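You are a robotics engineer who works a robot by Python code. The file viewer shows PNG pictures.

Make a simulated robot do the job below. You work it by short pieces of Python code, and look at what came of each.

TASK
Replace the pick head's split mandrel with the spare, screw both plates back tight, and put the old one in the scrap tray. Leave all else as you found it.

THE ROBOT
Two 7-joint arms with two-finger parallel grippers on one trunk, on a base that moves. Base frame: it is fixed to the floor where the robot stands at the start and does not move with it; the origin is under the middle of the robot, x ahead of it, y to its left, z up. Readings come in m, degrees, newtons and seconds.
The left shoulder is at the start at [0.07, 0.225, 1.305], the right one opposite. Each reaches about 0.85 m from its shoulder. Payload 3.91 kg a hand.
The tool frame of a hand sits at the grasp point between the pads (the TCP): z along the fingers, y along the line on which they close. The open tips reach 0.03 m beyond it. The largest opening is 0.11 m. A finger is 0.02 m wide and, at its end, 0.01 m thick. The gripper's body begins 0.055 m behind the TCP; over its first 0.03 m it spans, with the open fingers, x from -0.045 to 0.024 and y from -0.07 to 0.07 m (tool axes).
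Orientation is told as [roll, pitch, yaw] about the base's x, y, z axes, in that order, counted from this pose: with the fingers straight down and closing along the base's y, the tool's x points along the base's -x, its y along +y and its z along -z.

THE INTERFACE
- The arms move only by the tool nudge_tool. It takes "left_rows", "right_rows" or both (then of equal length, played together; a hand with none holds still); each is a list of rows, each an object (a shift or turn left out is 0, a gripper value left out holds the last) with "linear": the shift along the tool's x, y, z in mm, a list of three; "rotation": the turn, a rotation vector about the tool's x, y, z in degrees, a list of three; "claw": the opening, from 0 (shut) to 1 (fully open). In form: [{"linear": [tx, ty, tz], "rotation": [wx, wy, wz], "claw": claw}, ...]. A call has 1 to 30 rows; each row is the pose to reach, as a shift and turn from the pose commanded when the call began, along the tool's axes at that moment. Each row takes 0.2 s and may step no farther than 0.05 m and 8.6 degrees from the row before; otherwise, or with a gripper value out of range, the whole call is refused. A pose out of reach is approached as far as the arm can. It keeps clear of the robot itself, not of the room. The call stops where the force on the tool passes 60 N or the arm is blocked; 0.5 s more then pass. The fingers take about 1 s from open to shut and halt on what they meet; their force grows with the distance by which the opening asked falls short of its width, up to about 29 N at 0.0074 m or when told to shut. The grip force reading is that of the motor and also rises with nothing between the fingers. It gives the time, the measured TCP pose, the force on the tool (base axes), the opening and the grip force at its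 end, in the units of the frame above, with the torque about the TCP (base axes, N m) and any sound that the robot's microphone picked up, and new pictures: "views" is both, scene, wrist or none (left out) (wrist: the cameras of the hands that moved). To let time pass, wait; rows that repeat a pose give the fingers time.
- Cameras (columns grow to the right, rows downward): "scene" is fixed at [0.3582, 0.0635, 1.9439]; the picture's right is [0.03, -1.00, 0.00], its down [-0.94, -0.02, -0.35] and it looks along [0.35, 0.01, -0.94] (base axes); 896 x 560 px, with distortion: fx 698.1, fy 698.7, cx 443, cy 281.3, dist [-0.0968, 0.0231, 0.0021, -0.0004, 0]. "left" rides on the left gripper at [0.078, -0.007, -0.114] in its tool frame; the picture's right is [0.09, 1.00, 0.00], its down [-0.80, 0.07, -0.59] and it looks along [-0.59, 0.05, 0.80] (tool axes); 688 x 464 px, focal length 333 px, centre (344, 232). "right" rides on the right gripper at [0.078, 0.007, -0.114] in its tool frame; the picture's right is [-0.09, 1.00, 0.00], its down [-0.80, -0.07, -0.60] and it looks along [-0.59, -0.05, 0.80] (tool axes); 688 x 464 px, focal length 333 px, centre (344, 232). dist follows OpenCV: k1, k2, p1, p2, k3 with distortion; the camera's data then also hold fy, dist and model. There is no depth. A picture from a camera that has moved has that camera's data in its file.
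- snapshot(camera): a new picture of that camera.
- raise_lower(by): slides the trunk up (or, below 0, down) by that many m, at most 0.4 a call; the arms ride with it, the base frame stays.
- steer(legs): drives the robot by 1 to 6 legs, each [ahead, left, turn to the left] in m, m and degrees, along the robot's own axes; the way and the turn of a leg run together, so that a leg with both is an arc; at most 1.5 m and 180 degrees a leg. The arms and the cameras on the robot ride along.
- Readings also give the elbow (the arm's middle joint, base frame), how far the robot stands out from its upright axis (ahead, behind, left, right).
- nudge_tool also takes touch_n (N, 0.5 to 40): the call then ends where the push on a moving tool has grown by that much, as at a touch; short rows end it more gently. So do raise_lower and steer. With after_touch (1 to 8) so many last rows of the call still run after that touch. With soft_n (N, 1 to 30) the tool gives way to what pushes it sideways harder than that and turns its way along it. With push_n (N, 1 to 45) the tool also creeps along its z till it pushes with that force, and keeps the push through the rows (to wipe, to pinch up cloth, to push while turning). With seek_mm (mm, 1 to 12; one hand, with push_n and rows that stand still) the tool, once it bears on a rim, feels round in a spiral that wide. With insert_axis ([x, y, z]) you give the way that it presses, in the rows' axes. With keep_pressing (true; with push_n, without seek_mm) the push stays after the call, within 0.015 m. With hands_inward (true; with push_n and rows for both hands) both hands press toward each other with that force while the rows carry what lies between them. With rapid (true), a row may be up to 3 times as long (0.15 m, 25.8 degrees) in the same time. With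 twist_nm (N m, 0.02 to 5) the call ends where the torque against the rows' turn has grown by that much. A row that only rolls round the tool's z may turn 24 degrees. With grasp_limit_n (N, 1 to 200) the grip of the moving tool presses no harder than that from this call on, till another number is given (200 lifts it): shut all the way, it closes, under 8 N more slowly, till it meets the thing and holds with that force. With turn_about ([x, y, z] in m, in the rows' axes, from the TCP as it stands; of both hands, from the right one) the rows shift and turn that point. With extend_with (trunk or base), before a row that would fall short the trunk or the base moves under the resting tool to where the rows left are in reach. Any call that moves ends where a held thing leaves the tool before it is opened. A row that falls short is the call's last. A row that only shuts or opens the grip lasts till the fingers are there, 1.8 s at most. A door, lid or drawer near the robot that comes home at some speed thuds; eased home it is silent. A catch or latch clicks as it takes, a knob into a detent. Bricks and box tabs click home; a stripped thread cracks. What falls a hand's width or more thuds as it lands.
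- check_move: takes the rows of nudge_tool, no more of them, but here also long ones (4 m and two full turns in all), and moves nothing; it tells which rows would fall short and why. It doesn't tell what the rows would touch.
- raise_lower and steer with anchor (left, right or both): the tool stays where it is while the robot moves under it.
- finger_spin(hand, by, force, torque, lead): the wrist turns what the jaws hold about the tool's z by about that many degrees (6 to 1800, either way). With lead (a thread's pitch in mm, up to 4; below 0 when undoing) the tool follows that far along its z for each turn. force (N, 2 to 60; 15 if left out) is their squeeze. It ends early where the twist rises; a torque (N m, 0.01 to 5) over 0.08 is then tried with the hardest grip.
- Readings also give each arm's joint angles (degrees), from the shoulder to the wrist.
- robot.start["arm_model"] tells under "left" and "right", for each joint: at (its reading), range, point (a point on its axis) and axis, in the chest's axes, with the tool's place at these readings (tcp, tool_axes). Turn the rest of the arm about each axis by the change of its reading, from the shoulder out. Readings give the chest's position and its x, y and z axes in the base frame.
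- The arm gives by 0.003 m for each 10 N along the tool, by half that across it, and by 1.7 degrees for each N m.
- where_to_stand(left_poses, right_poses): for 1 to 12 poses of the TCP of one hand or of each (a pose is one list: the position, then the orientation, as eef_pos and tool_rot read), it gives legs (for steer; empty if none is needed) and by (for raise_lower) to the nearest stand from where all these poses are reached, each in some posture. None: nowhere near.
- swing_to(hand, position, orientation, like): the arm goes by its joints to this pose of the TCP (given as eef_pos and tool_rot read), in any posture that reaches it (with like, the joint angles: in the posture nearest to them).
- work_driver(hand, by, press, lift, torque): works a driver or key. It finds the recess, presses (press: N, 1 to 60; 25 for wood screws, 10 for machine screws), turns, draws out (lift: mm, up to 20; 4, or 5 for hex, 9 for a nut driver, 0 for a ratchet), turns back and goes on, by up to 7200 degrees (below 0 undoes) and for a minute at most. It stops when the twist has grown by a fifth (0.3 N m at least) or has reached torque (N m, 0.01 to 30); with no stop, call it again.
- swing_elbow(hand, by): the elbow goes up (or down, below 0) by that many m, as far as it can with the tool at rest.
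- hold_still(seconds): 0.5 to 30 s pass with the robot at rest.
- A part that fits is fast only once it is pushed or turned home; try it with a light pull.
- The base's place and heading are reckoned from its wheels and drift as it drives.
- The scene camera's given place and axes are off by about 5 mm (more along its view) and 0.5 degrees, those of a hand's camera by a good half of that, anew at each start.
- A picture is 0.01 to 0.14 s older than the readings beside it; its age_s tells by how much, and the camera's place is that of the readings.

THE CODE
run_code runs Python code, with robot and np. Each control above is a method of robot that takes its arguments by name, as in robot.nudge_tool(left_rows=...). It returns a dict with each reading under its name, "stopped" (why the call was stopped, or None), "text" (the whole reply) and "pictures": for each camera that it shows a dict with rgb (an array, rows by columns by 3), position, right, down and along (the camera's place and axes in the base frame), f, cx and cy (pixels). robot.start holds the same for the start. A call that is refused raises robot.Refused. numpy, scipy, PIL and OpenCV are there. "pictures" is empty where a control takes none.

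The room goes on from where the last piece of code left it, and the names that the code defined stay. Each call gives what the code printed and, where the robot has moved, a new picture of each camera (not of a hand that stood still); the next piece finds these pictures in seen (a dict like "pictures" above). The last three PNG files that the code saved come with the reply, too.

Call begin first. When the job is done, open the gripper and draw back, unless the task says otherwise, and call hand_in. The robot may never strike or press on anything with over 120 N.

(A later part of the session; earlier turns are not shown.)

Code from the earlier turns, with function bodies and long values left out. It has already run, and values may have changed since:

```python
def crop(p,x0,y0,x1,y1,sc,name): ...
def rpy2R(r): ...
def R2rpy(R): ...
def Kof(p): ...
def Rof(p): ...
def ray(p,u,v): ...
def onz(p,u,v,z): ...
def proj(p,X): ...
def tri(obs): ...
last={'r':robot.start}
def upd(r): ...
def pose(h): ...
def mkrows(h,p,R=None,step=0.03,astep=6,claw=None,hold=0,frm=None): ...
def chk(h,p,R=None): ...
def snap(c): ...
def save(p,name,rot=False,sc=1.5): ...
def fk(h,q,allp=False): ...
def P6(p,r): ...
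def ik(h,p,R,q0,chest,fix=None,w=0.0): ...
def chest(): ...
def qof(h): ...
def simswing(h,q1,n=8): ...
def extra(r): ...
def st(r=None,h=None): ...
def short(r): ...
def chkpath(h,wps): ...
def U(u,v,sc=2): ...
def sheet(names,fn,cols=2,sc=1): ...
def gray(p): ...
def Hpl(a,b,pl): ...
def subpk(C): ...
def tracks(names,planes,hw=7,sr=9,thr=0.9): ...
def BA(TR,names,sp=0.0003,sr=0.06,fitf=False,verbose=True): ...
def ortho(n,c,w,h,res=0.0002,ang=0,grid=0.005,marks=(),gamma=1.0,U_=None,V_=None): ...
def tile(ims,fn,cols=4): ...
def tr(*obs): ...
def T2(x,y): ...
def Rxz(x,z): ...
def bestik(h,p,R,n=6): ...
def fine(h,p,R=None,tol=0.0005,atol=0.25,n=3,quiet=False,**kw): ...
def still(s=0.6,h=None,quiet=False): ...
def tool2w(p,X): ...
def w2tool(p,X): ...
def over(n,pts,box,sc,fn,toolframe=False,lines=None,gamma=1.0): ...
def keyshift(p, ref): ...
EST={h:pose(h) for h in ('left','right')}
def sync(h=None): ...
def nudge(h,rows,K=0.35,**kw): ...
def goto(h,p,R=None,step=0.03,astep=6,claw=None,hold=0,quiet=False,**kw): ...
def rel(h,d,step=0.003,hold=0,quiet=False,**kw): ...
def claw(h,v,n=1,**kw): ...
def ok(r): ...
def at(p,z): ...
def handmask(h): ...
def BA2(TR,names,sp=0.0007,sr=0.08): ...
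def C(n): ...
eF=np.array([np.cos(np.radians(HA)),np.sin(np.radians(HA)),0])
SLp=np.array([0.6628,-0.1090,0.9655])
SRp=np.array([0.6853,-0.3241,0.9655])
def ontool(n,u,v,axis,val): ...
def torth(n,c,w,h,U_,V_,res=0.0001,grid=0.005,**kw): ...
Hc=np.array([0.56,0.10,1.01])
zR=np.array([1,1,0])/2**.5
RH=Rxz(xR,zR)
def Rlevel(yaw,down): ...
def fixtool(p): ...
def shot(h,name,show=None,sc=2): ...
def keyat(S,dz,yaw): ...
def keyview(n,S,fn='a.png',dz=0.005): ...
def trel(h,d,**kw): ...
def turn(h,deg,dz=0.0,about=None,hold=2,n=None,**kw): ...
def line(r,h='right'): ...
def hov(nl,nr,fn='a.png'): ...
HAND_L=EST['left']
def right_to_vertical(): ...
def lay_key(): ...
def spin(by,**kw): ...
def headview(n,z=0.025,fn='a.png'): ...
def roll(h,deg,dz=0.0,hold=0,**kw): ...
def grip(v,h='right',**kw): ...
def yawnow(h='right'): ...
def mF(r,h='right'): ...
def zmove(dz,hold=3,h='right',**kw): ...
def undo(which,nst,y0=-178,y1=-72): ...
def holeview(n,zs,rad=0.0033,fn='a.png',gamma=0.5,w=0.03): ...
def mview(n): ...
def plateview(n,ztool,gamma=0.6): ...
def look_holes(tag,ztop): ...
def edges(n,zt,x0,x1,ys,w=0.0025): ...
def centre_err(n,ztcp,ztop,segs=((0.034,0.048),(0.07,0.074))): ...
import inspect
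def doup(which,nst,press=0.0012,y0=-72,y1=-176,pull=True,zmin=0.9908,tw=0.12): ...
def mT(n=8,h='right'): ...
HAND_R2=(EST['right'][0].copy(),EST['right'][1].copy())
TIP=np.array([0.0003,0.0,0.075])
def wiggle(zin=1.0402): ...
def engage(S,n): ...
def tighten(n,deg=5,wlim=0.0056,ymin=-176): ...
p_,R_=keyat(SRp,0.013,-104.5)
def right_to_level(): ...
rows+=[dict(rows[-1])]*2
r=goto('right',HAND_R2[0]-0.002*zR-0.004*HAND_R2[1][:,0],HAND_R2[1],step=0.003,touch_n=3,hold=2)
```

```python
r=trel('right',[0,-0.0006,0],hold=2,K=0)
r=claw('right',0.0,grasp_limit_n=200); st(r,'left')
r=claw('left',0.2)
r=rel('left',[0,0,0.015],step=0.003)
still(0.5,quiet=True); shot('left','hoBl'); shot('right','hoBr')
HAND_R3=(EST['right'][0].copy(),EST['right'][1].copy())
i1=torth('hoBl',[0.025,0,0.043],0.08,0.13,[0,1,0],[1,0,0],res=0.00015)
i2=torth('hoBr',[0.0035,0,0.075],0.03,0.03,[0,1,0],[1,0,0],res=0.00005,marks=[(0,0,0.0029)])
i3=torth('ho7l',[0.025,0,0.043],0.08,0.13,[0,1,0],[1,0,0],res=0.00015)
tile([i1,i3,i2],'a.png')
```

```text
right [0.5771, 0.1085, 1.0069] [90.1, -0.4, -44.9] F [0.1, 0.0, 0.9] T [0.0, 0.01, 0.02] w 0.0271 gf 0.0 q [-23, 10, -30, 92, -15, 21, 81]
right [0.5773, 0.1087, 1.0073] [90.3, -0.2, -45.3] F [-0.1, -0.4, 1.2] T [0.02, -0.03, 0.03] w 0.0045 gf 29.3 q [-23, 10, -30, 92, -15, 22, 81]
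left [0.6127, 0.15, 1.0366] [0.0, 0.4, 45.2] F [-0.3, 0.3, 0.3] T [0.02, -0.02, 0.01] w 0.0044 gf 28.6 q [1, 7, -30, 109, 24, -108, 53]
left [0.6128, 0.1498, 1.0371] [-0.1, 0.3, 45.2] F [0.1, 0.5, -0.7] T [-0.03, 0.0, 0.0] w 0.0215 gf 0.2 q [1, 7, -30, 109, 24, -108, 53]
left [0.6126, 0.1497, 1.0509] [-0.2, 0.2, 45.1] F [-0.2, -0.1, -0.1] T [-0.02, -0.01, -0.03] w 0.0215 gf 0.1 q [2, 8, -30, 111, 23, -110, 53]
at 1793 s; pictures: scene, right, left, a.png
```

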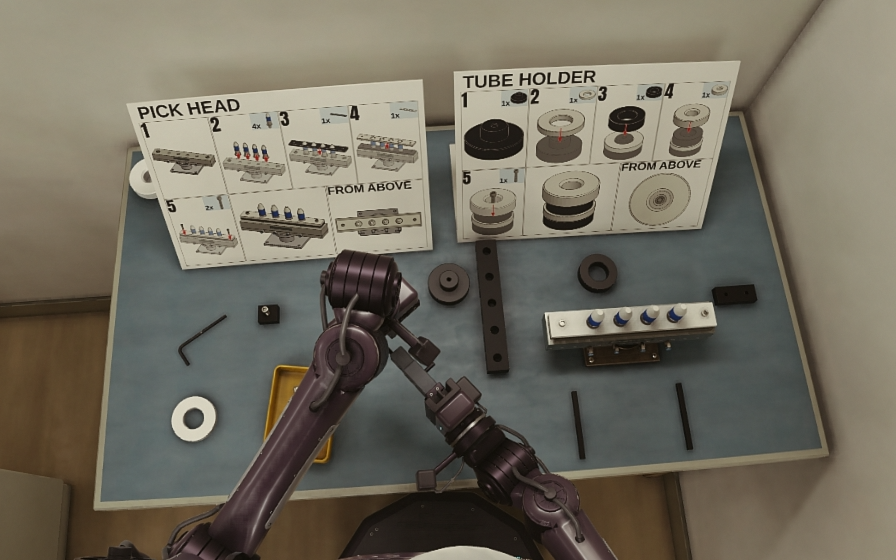

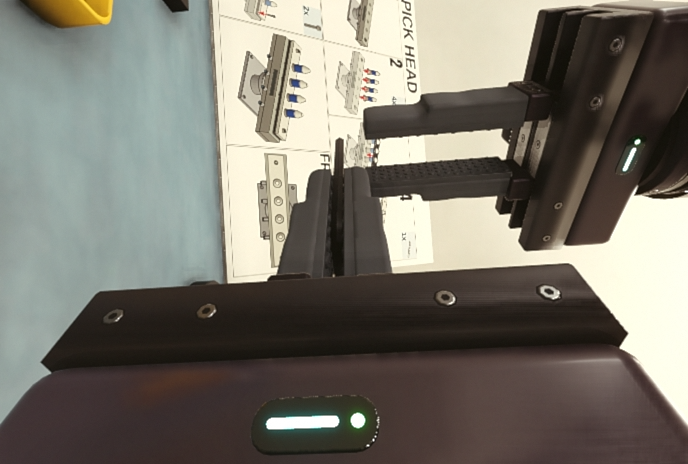

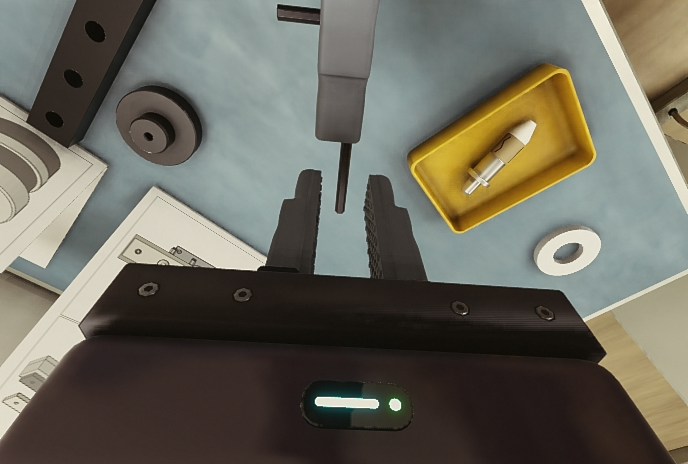

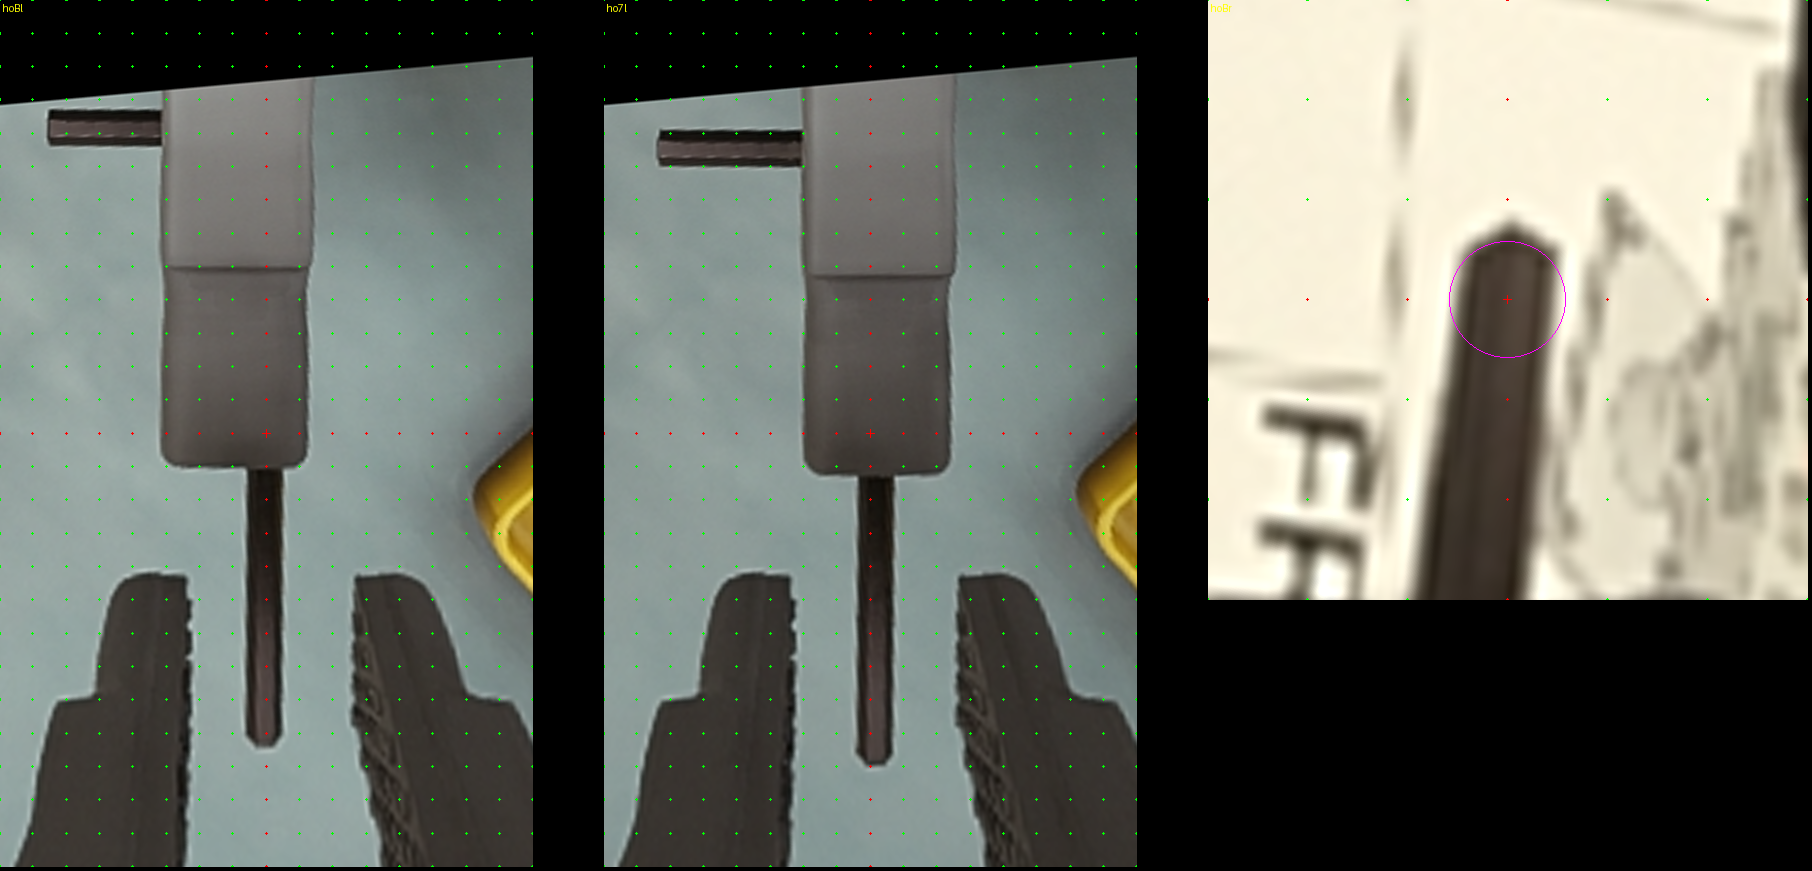

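```python
TIP=np.array([0.0049,0.0002,0.0735])
r=goto('left',[0.62,0.24,1.055],[0,0,50],step=0.015,quiet=True)
r=goto('left',[0.60,0.32,1.04],[0,0,60],step=0.02,quiet=True)
r=goto('right',Hc-0.07*zR,RH,step=0.015,quiet=True)
print(right_to_vertical())
p_,R_=keyat(SRp,0.013,-127)
r=goto('right',p_-0.055*eF,R_,step=0.02,quiet=True)
r=goto('right',p_,R_,step=0.01,touch_n=4,quiet=True)
p_,R_=keyat(SRp,0.004,-127)
r=goto('right',p_,R_,step=0.002,touch_n=3,hold=2)
keyview('kv30',SRp,dz=0.0035)
print(chkpath('right',[keyat(SRp,0.004,y) for y in (-150,-175,-200,-220)]))
```

```text
right [0.5879, -0.1297, 1.0496] [-0.1, 0.2, -100.1] F [0.5, -0.9, -1.0] T [-0.01, 0.02, -0.02] w 0.0045 gf 28.8 q [0, 22, -31, 117, 54, -114, 82]
True
right [0.6818, -0.3278, 1.0432] [0.3, -0.1, -126.9] F [0.0, 0.1, -0.3] T [0.02, 0.01, 0.02] w 0.0045 gf 28.9 q [12, 17, 0, 91, 54, -111, 70]
screw in tool by cam pose [1.0574 0.5399 5.2765] by est [ 0.1036 -0.0102  4.0674]
every row is in reach
at 1811 s; pictures: scene, right, left, a.png
```

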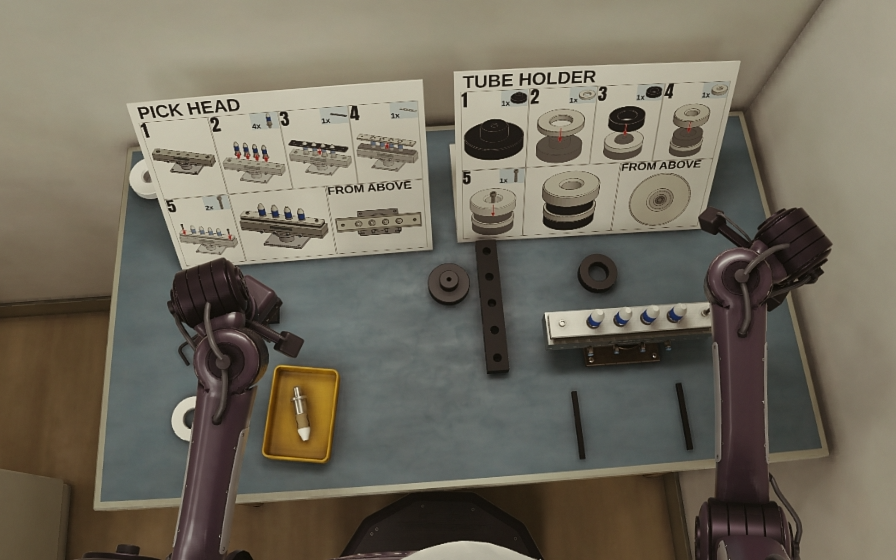

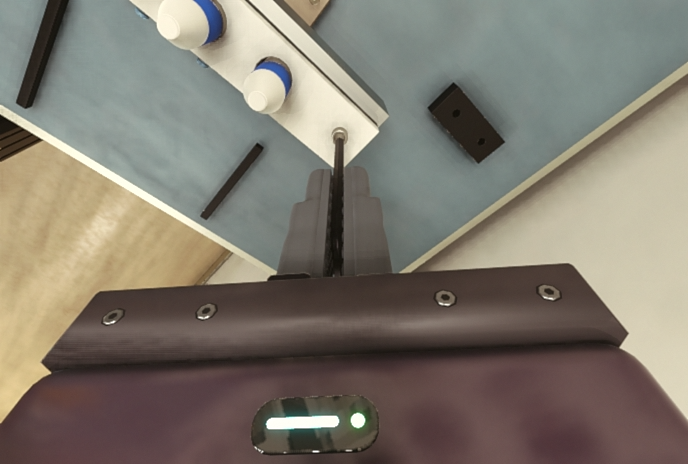

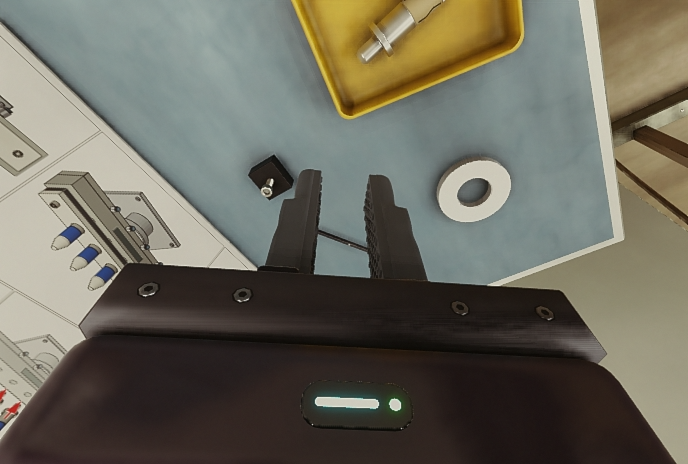

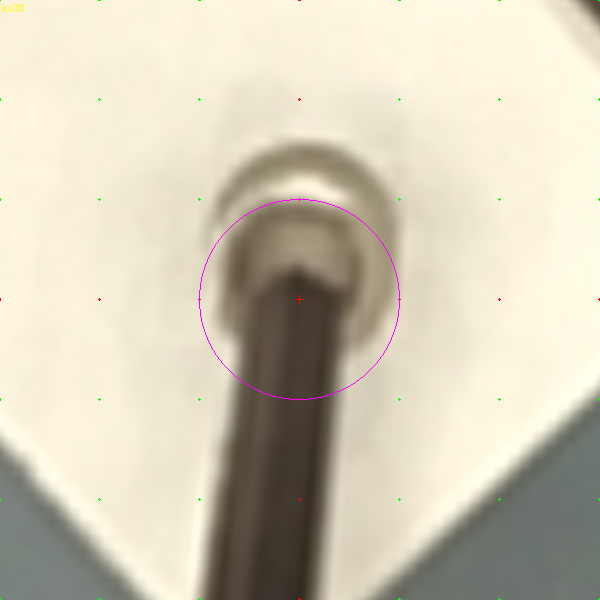

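```python
r=trel('right',[0.0009,0.0,0.0015],hold=2,K=0)
keyview('kv31',SRp,dz=0.002,fn='b.png')
def engage(S,n):
    zin=0.9655+TIP[2]-0.0008
    r=rel('right',[0,0,-0.008],step=0.0005,touch_n=4,K=0)
    for k in range(3):
        r=zmove(-0.001); print(mF(r), r['right_eef_pos'], EST['right'][0])
        if mF(r)[2]>3: break
    if r['right_eef_pos'][2]>zin:
        print(wiggle())
        for k in range(3):
            r=zmove(-0.001); print(mF(r), r['right_eef_pos'], EST['right'][0])
            if mF(r)[2]>3: break
    keyview(n,S,dz=-0.002)
engage(SRp,'kv32')
```

```text
right [0.6819, -0.3285, 1.042] [0.2, -0.1, -126.9] F [-0.1, 0.4, -0.7] T [0.04, -0.01, -0.02] w 0.0045 gf 28.5 q [12, 17, 0, 90, 54, -110, 70]
screw in tool by cam pose [-0.7093  1.361   3.2671] by est [-0.7964 -0.0102  2.5674]
right [0.6816, -0.3268, 1.0404] [0.3, -0.2, -126.9] F [0.5, -1.0, -0.7] T [-0.05, 0.01, 0.02] w 0.0045 gf 29.3 q [12, 17, 0, 90, 54, -110, 70]
  >> stopped in row 13 (right hand): the force on the tool changed by as much as was asked; the commanded pose now lies on the row's line, as far along as the tool got
[-0.39 -0.1   2.1 ] [0.6815, -0.3272, 1.0402] [ 0.6816 -0.3268  1.0394]
[-0.38  0.75  2.93] [0.6825, -0.3274, 1.0375] [ 0.6816 -0.3268  1.0384]
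[-0.2   0.76  2.94] [0.6823, -0.3269, 1.0371] [ 0.6816 -0.3268  1.0374]
screw in tool by cam pose [ 0.1725  1.0637 -1.0934] by est [-0.2683  0.7613 -1.6097]
at 1819 s; pictures: scene, right, b.png, a.png
```

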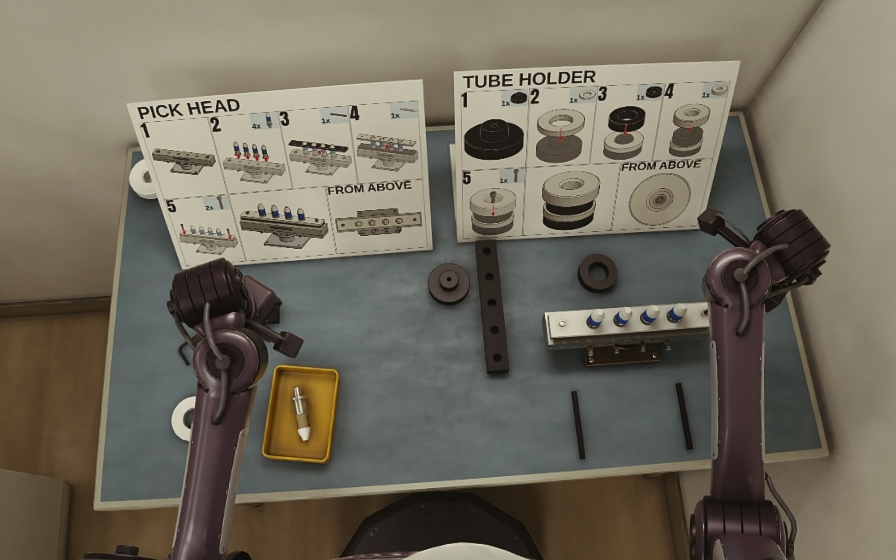

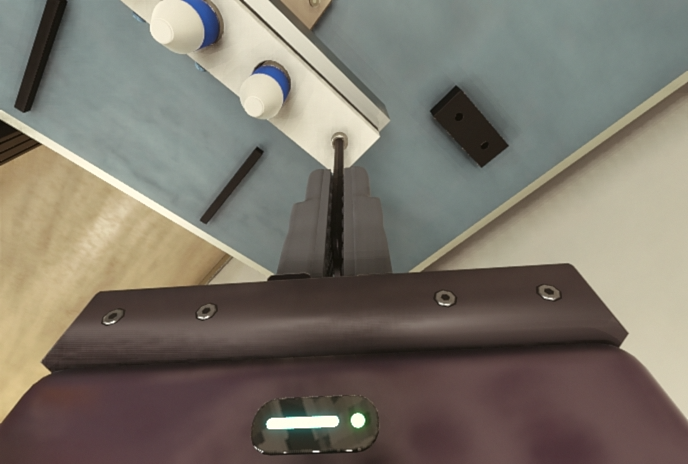

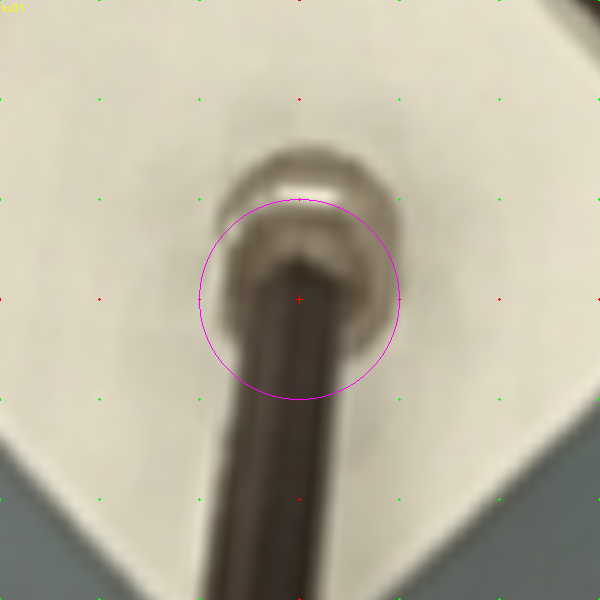

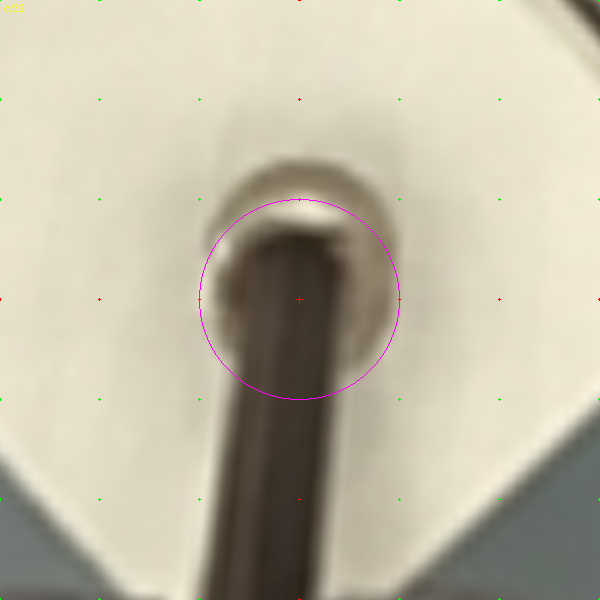

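```python
def tighten(n,deg=8,wlim=0.0053,tlim=0.35,ymin=-225):
    for k in range(n):
        if yawnow()-deg<ymin: print('end of stroke'); return False
        r=turn('right',-deg,about=TIP,hold=2,K=0)
        T,F=mT(4); rr=last['r']
        print('cmd',round(yawnow(),1),'rot',rr['right_tool_rot'],'z',rr['right_eef_pos'][2],'T',T,'F',F,'w',rr['right_grip_width'],r['stopped'] or ''); extra(r)
        if rr['right_grip_width']>wlim or T[2]>tlim or not ok(r): return True
    return False
r=zmove(-0.0005)
print(tighten(9))
```

```text
cmd -134.9 rot [-0.3, -0.1, -134.9] z 1.0372 T [0.035 0.053 0.145] F [-0.32  0.85  2.88] w 0.0045 
cmd -142.9 rot [-0.3, 0.2, -142.5] z 1.0359 T [0.072 0.125 0.168] F [-0.98  0.7   4.4 ] w 0.0045 
cmd -150.9 rot [-0.2, 0.0, -150.8] z 1.037 T [0.048 0.06  0.198] F [-0.32  0.75  1.88] w 0.0046 
cmd -158.9 rot [-0.5, 0.0, -158.8] z 1.037 T [0.085 0.022 0.202] F [-0.25  1.65  4.32] w 0.0046 
cmd -166.9 rot [-0.1, -0.2, -166.6] z 1.0379 T [0.038 0.213 0.22 ] F [-2.33 -0.35  5.  ] w 0.0046 
cmd -174.9 rot [-0.4, -0.1, -174.7] z 1.0355 T [0.035 0.135 0.185] F [-1.8   0.55  2.6 ] w 0.0046 
cmd -182.9 rot [-0.3, 0.1, 177.3] z 1.0367 T [0.08  0.088 0.248] F [-0.4   0.88  2.05] w 0.0046 
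cmd -190.9 rot [0.0, -0.3, 169.6] z 1.0366 T [0.038 0.1   0.26 ] F [-2.4 -0.3  2.9] w 0.0045 
cmd -198.9 rot [-0.2, -0.1, 161.4] z 1.0374 T [0.015 0.02  0.29 ] F [ 0.5  -0.57  2.82] w 0.0045 
False
at 1839 s; pictures: scene, right
```

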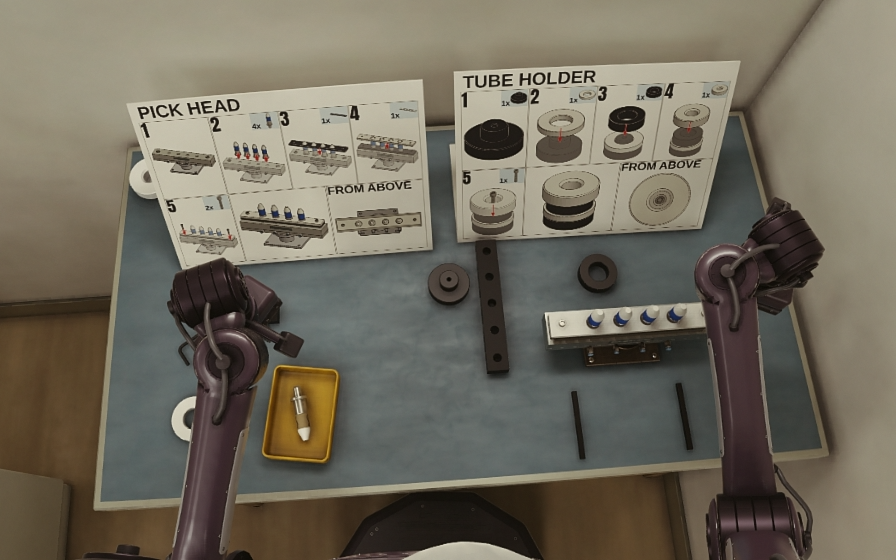

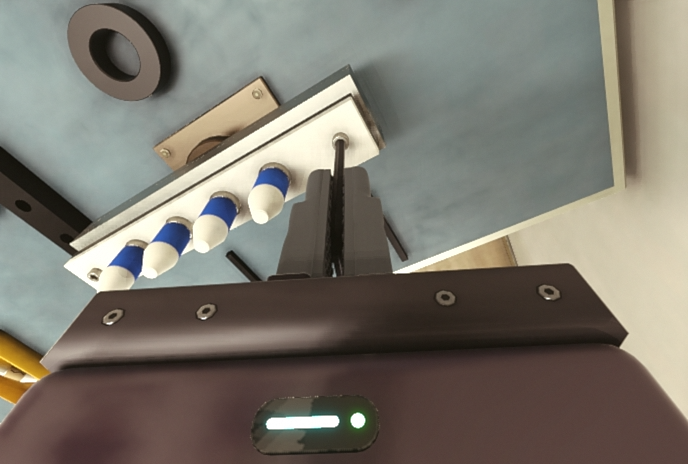

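```python
print(tighten(3,7,tlim=0.34)); print(last['r']['text'])
```

```text
cmd -205.9 rot [-0.1, -0.2, 154.7] z 1.0374 T [ 0.008 -0.012  0.312] F [-0.15  0.57  2.22] w 0.0045 
cmd -212.9 rot [-0.1, -0.3, 147.7] z 1.0364 T [-0.048  0.028  0.335] F [-1.98 -0.25  3.2 ] w 0.0046 
cmd -219.9 rot [-0.1, -0.2, 140.0] z 1.0364 T [0.002 0.015 0.345] F [ 0.25 -1.33  2.95] w 0.0046 
True
time_s: 1845.6
left_eef_pos: [0.601, 0.3189, 1.0386]
left_tool_rot: [-0.1, 0.0, 60.0]
left_force: [0.1, -0.4, -0.1]
left_mean force: [-0.28, 0.54, 0.07]
left_wrist_torque: [0.03, 0.01, -0.04]
left_grip_width: 0.0215
left_gripper_force: 0.1
left_joint angles: [-8.7, 8.9, -3.1, 115.6, 27.7, -108.1, 37.7]
left_elbow: [0.254, 0.3242, 1.1473]
right_eef_pos: [0.6817, -0.3211, 1.0364]
right_tool_rot: [-0.1, -0.2, 140.0]
right_force: [0.3, -1.1, 3.4]
right_mean force: [0.42, -1.09, 2.75]
right_wrist_torque: [0.0, 0.03, 0.38]
right_grip_width: 0.0046
right_gripper_force: 28.9
right_joint angles: [13.9, 21.1, -7.1, 86.9, 69.1, -113.9, 154.8]
right_elbow: [0.3649, -0.2788, 1.1724]
right joints allow a turn about the tool's z of: [20.0, -170.0]
trunk travel left (down, up): [-0.938, 0.002]
robot x, y, heading: [0.2058, 0.0475, -0.0]
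stands out: [0.553, 0.265, 0.325, 0.454]
chest position: [0.2128, 0.0508, 1.443]
chest axes: [[1.0, 0.002, -0.0028], [-0.002, 1.0, 0.0005], [0.0028, -0.0005, 1.0]]
stops so far: 1
at 1846 s; pictures: scene, right
```

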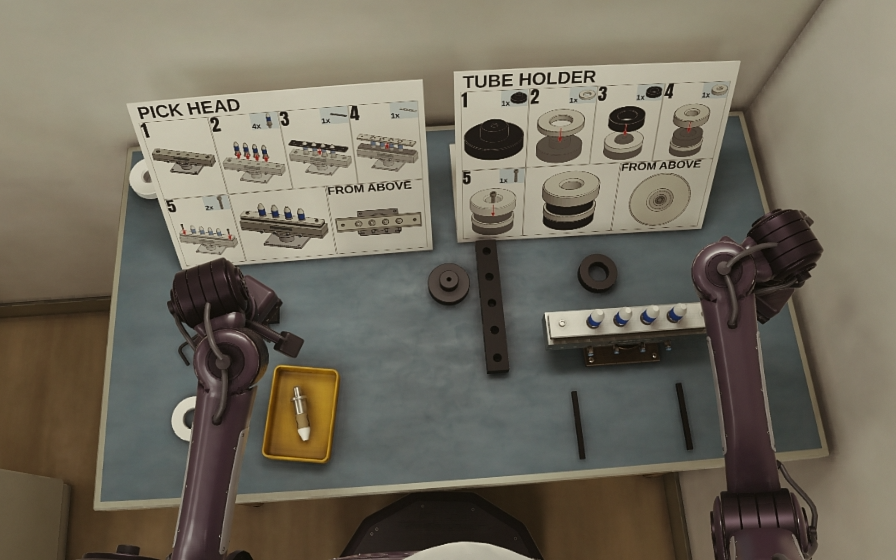

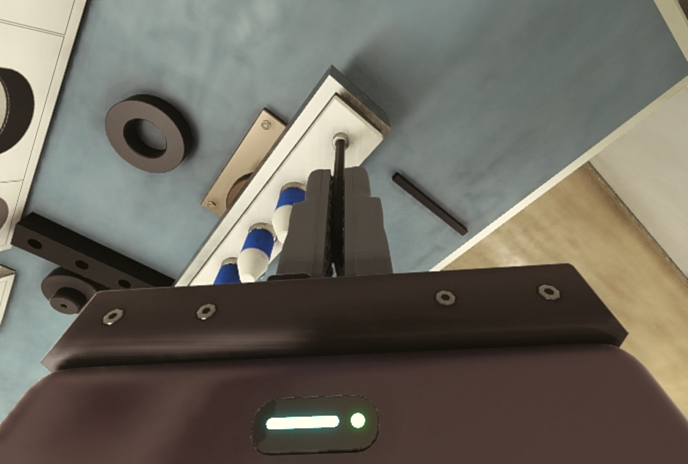

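```python
r=turn('right',5,about=TIP,hold=2,K=0); print(mT(3))
r=rel('right',[0,0,0.009],step=0.0015,K=0)
r=turn('right',79,about=TIP,hold=0,K=0); line(r)
p_,R_=keyat(SRp,0.013,-136)
r=goto('right',p_,R_,step=0.004,quiet=True)
r=goto('right',p_-0.055*eF,R_,step=0.012,quiet=True)
p_,R_=keyat(SLp,0.013,-136)
r=goto('right',p_-0.055*eF,R_,step=0.02,quiet=True)
r=goto('right',p_,R_,step=0.01,touch_n=4,quiet=True)
p_,R_=keyat(SLp,0.004,-136)
r=goto('right',p_,R_,step=0.002,touch_n=3,hold=2)
keyview('kv33',SLp,dz=0.0035,fn='b.png')
torth('kv33',TIP,0.03,0.03,[0,1,0],[1,0,0],res=0.00005,marks=[(0,0,0.0029)]).save('a.png')
```

```text
(array([-0.023,  0.043,  0.007]), array([-0.27, -0.7 ,  3.03]))
right [0.6807, -0.322, 1.0451] [-0.1, -0.3, 144.7] F [-0.2, -0.3, 0.4] T [-0.01, 0.01, 0.0] w 0.0046 gf 28.9 q [14, 22, -7, 88, 67, -115, 152]
yaw [-0.2, 0.2, -136.2] z 1.0446 F [0.7, -0.8, 0.2] T [-0.03, 0.01, 0.02] w 0.0046 
right [0.6601, -0.112, 1.0435] [-0.3, 0.1, -135.8] F [0.1, 0.1, -0.1] T [0.01, -0.01, -0.01] w 0.0046 gf 29.0 q [8, 11, -25, 103, 41, -110, 121]
screw in tool by cam pose [ 1.7038 -0.8787  4.4341] by est [-0.3532 -0.0208  4.1776]
at 1862 s; pictures: scene, right, b.png, a.png
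```

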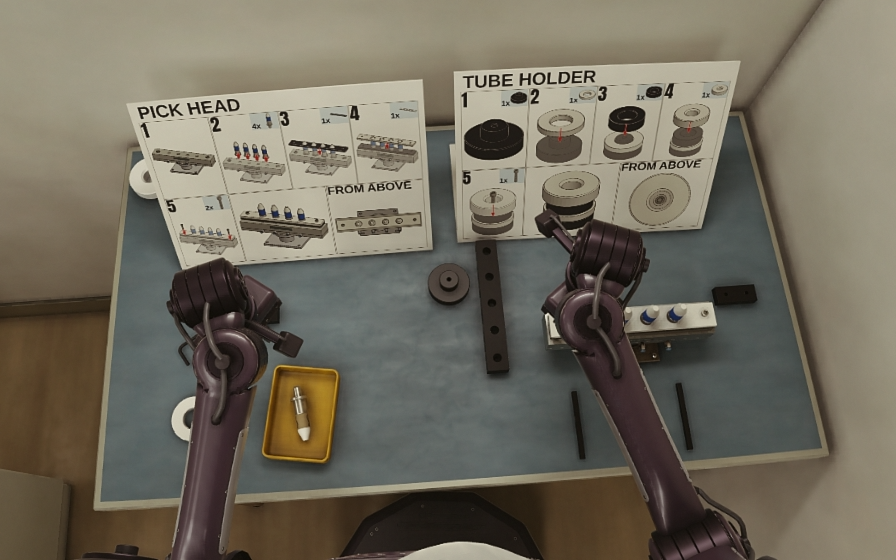

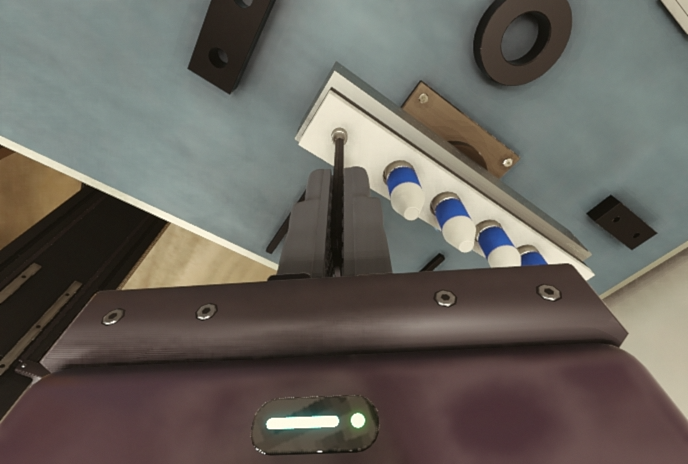

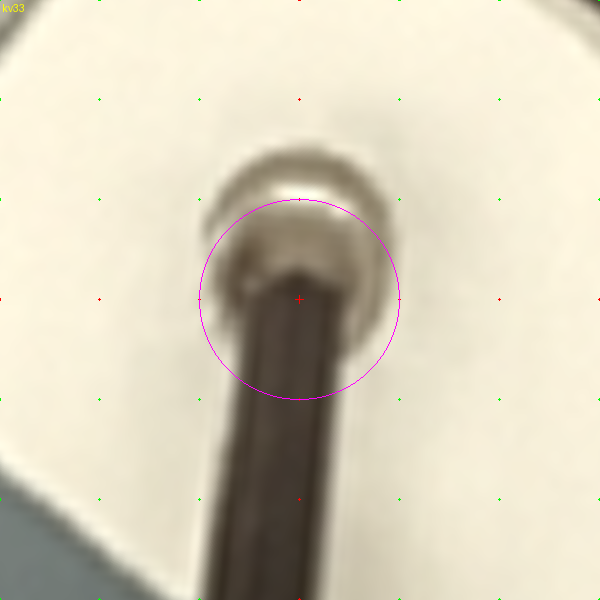

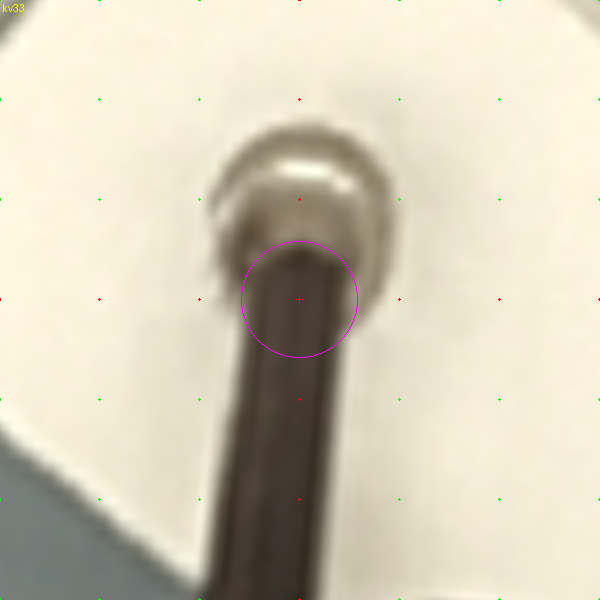

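```python
r=trel('right',[0.0008,-0.0002,0.0015],hold=2,K=0)
engage(SLp,'kv34')
```

```text
right [0.6598, -0.1132, 1.0434] [-0.3, 0.1, -135.8] F [-0.1, 0.6, 0.4] T [0.0, 0.0, 0.02] w 0.0046 gf 29.1 q [8, 11, -25, 103, 41, -110, 121]
right [0.6611, -0.1129, 1.04] [-0.4, 0.1, -135.8] F [0.0, 0.5, -0.3] T [-0.05, 0.01, 0.03] w 0.0046 gf 29.4 q [8, 10, -25, 102, 41, -110, 120]
  >> stopped in row 8 (right hand): the force on the tool changed by as much as was asked; the commanded pose now lies on the row's line, as far along as the tool got
[-0.65  0.2   0.9 ] [0.6595, -0.1117, 1.039] [ 0.6611 -0.1129  1.039 ]
[-0.74  0.13  1.07] [0.6595, -0.1118, 1.039] [ 0.6611 -0.1129  1.038 ]
[-1.08 -0.44  3.82] [0.6594, -0.1116, 1.0389] [ 0.6611 -0.1129  1.037 ]
0 0 -3 [-1.17 -1.07  6.87] 1.0398 -138.8
0 0 3 [-2.06 -0.72  4.79] 1.0388 -136.2
0 0 3 [-1.85 -0.86  2.2 ] 1.037 -133.2
0 0 -3 [-1.96 -0.63  1.38] 1.0369 -135.8
-0.4 0 0 [-0.67 -0.15 -0.23] 1.0369 -135.8
   [-0.28 -0.98  1.84] 1.0369
0 0.4 -3 [-2.48  0.56  1.65] 1.0369 -138.5
0.4 0 3 [-2.38  0.35  1.9 ] 1.0369 -136.1
0.4 0 3 [-2.53  0.04  1.69] 1.0369 -133.0
0 -0.4 -3 [-2.68 -0.14  2.84] 1.0369 -135.8
0 -0.4 -3 [-1.57 -1.39  2.04] 1.0371 -138.4
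-0.4 0 3 [-1.27 -1.17  1.56] 1.0371 -136.2
-0.4 0 0 [-1.34  0.55  1.56] 1.0371 -136.0
0 0.4 0 [-0.65  1.14  1.33] 1.0371 -136.0
0.4 0 0 [-2.4  -0.18  2.  ] 1.0371 -136.0
False
[-2.86 -0.7   4.72] [0.66, -0.112, 1.0371] [ 0.6611 -0.1129  1.035 ]
screw in tool by cam pose [-1.8575  1.5422 -2.5007] by est [-1.0627 -1.326  -3.9837]
at 1882 s; pictures: scene, right, a.png
```

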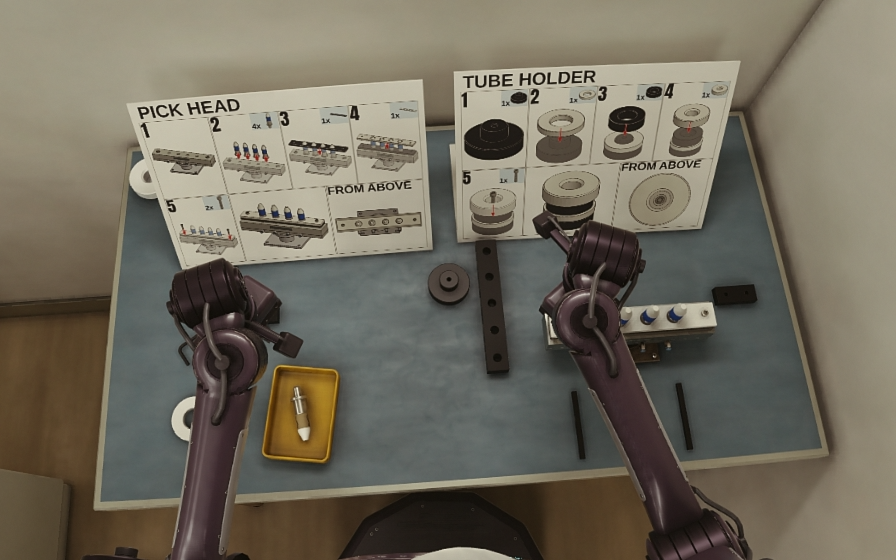

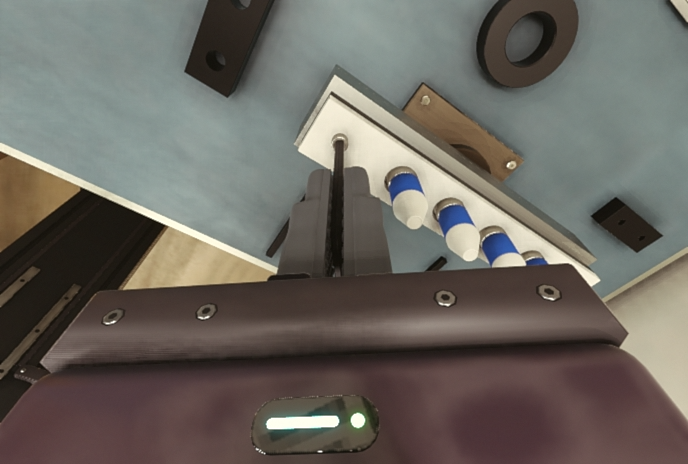

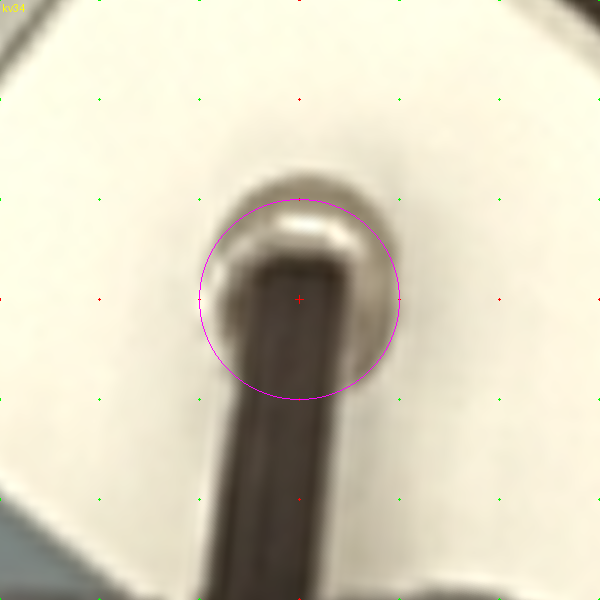

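```python
r=rel('right',[-0.0009,0.0,0.0003],hold=2,K=0,quiet=True); print(mT(3))
print(chkpath('right',[keyat(SLp,-0.002,y) for y in (-150,-170,-185)]))
print(tighten(8,6,tlim=0.335,ymin=-186))
```

```text
(array([-0.007,  0.107,  0.07 ]), array([-2.17, -0.7 ,  4.27]))
every row is in reach
cmd -141.8 rot [-0.3, 0.0, -141.6] z 1.0368 T [0.098 0.11  0.318] F [ 0.05 -0.12  3.32] w 0.005 
cmd -147.8 rot [-0.1, -0.2, -147.2] z 1.0362 T [0.14  0.105 0.362] F [-0.55 -0.32  3.68] w 0.005 
True
at 1888 s; pictures: scene, right
```

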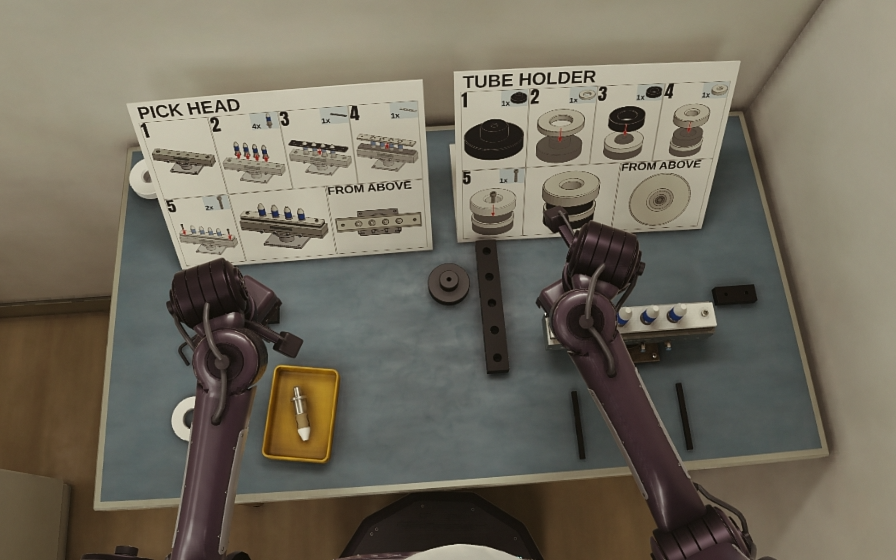

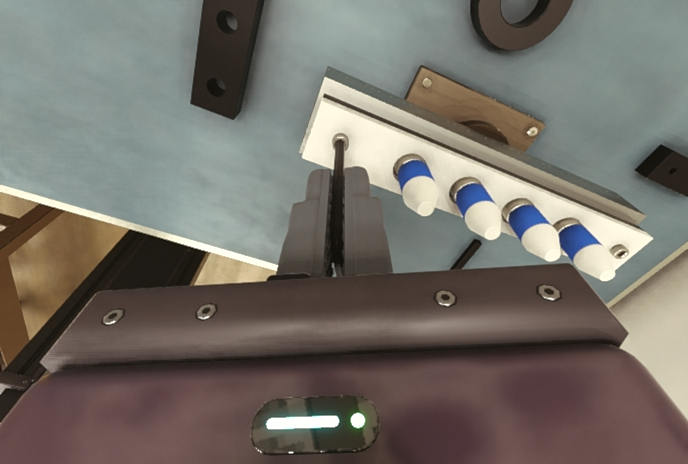

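```python
for k in range(3):
    r=turn('right',3,about=TIP,hold=2,K=0); T,F=mT(3); print(T,F,last['r']['right_grip_width'])
    if T[2]<0.06: break
r=rel('right',[0,0,0.009],step=0.0015,K=0)
p_,R_=keyat(SLp,0.014,-125)
r=goto('right',p_,R_,step=0.004,quiet=True)
r=goto('right',p_-0.055*eF,R_,step=0.012,quiet=True)
if right_to_level():
    r=goto('right',HAND_R3[0],HAND_R3[1],step=0.012,hold=2)
    r=goto('left',[0.62,0.24,1.06],[0,0,50],step=0.02,quiet=True,claw=0.2)
    r=goto('left',HAND_L[0]+[0,0,0.02],HAND_L[1],step=0.012,touch_n=4,hold=2)
    still(0.5,quiet=True); shot('left','hoCl'); shot('right','hoCr')
    torth('hoCl',[0.025,0,0.048],0.08,0.13,[0,1,0],[1,0,0],res=0.00015).save('a.png')
```

```text
[0.08  0.077 0.143] [-0.77  0.13  4.2 ] 0.0046
[0.03  0.043 0.02 ] [-0.47 -0.2   3.53] 0.0045
right [0.6575, -0.1109, 1.0425] [0.1, -0.1, -142.1] F [0.8, 0.6, -1.0] T [-0.03, -0.01, 0.01] w 0.0045 gf 28.1 q [9, 12, -27, 103, 43, -111, 126]
right [0.5107, 0.0508, 1.0103] [90.3, -0.2, -45.0] F [0.6, -0.1, 0.3] T [0.03, 0.01, -0.01] w 0.0045 gf 29.2 q [-34, 22, -30, 101, -10, 29, 85]
right [0.5778, 0.1104, 1.0075] [90.2, -0.2, -45.0] F [0.3, 0.0, 0.6] T [-0.02, 0.01, 0.02] w 0.0045 gf 28.7 q [-21, 12, -33, 92, -11, 22, 84]
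left [0.6121, 0.1494, 1.0568] [-0.2, 0.1, 45.0] F [0.0, -0.2, -0.1] T [-0.01, -0.01, 0.03] w 0.0215 gf 0.1 q [2, 8, -30, 112, 23, -111, 54]
at 1911 s; pictures: scene, right, left, a.png
```

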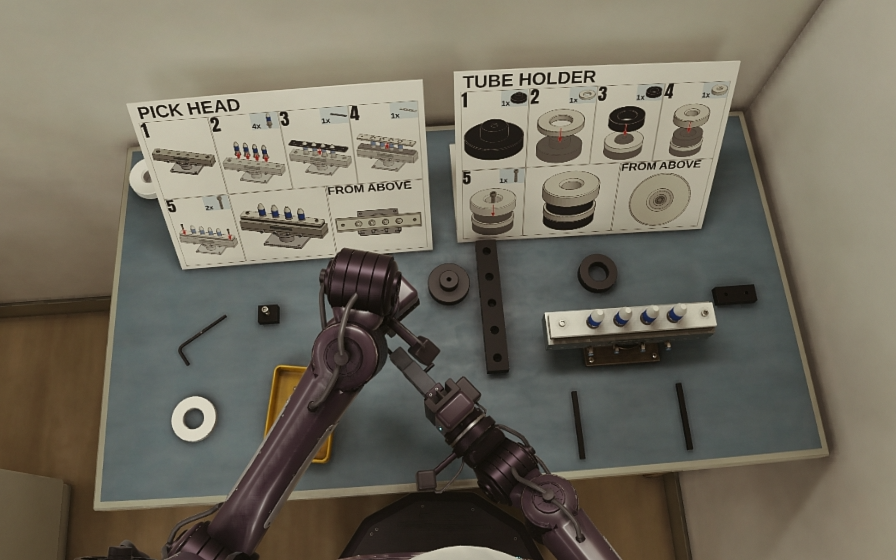

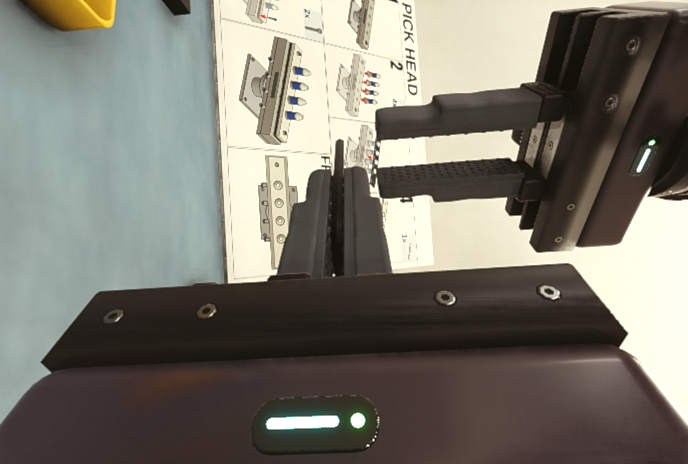

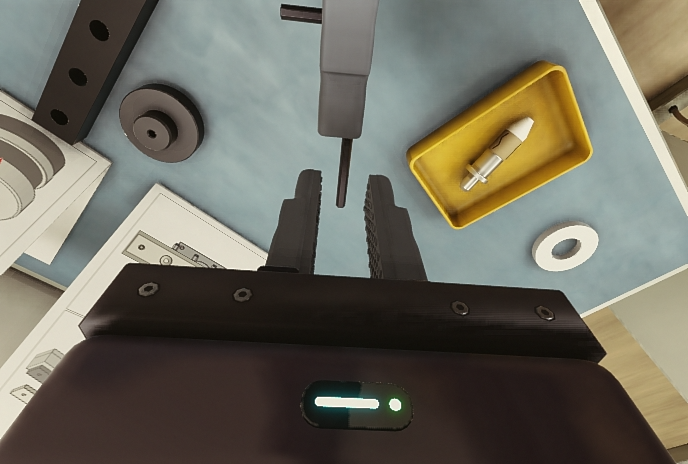

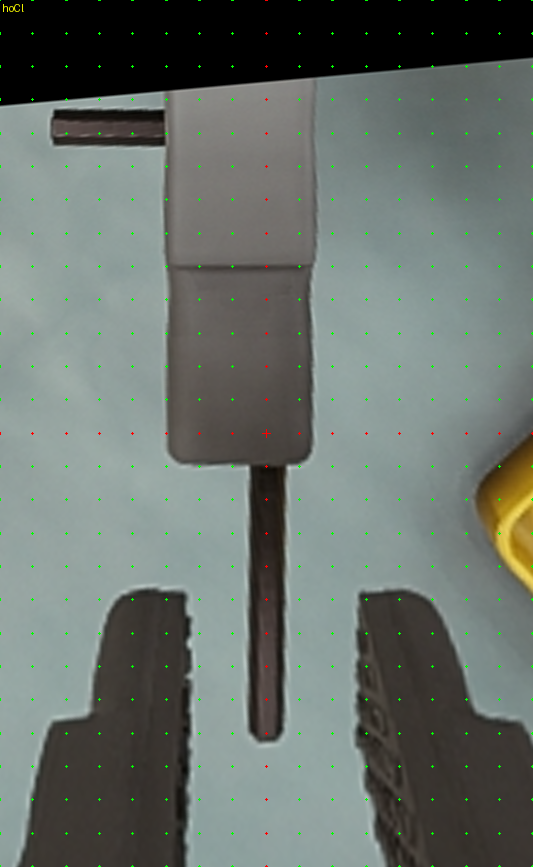

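```python
r=trel('left',[0.002,0.0001,0.0205],step=0.002,touch_n=2.5,hold=2)
still(0.5,quiet=True); shot('left','hoDl'); shot('right','hoDr'); hov('hoDl','hoDr')
```

```text
left [0.6115, 0.1479, 1.0355] [-0.2, 0.1, 45.0] F [0.2, 0.8, -0.2] T [0.01, 0.01, 0.0] w 0.0215 gf 0.0 q [1, 7, -30, 109, 23, -108, 53]
at 1914 s; pictures: scene, left, a.png
```

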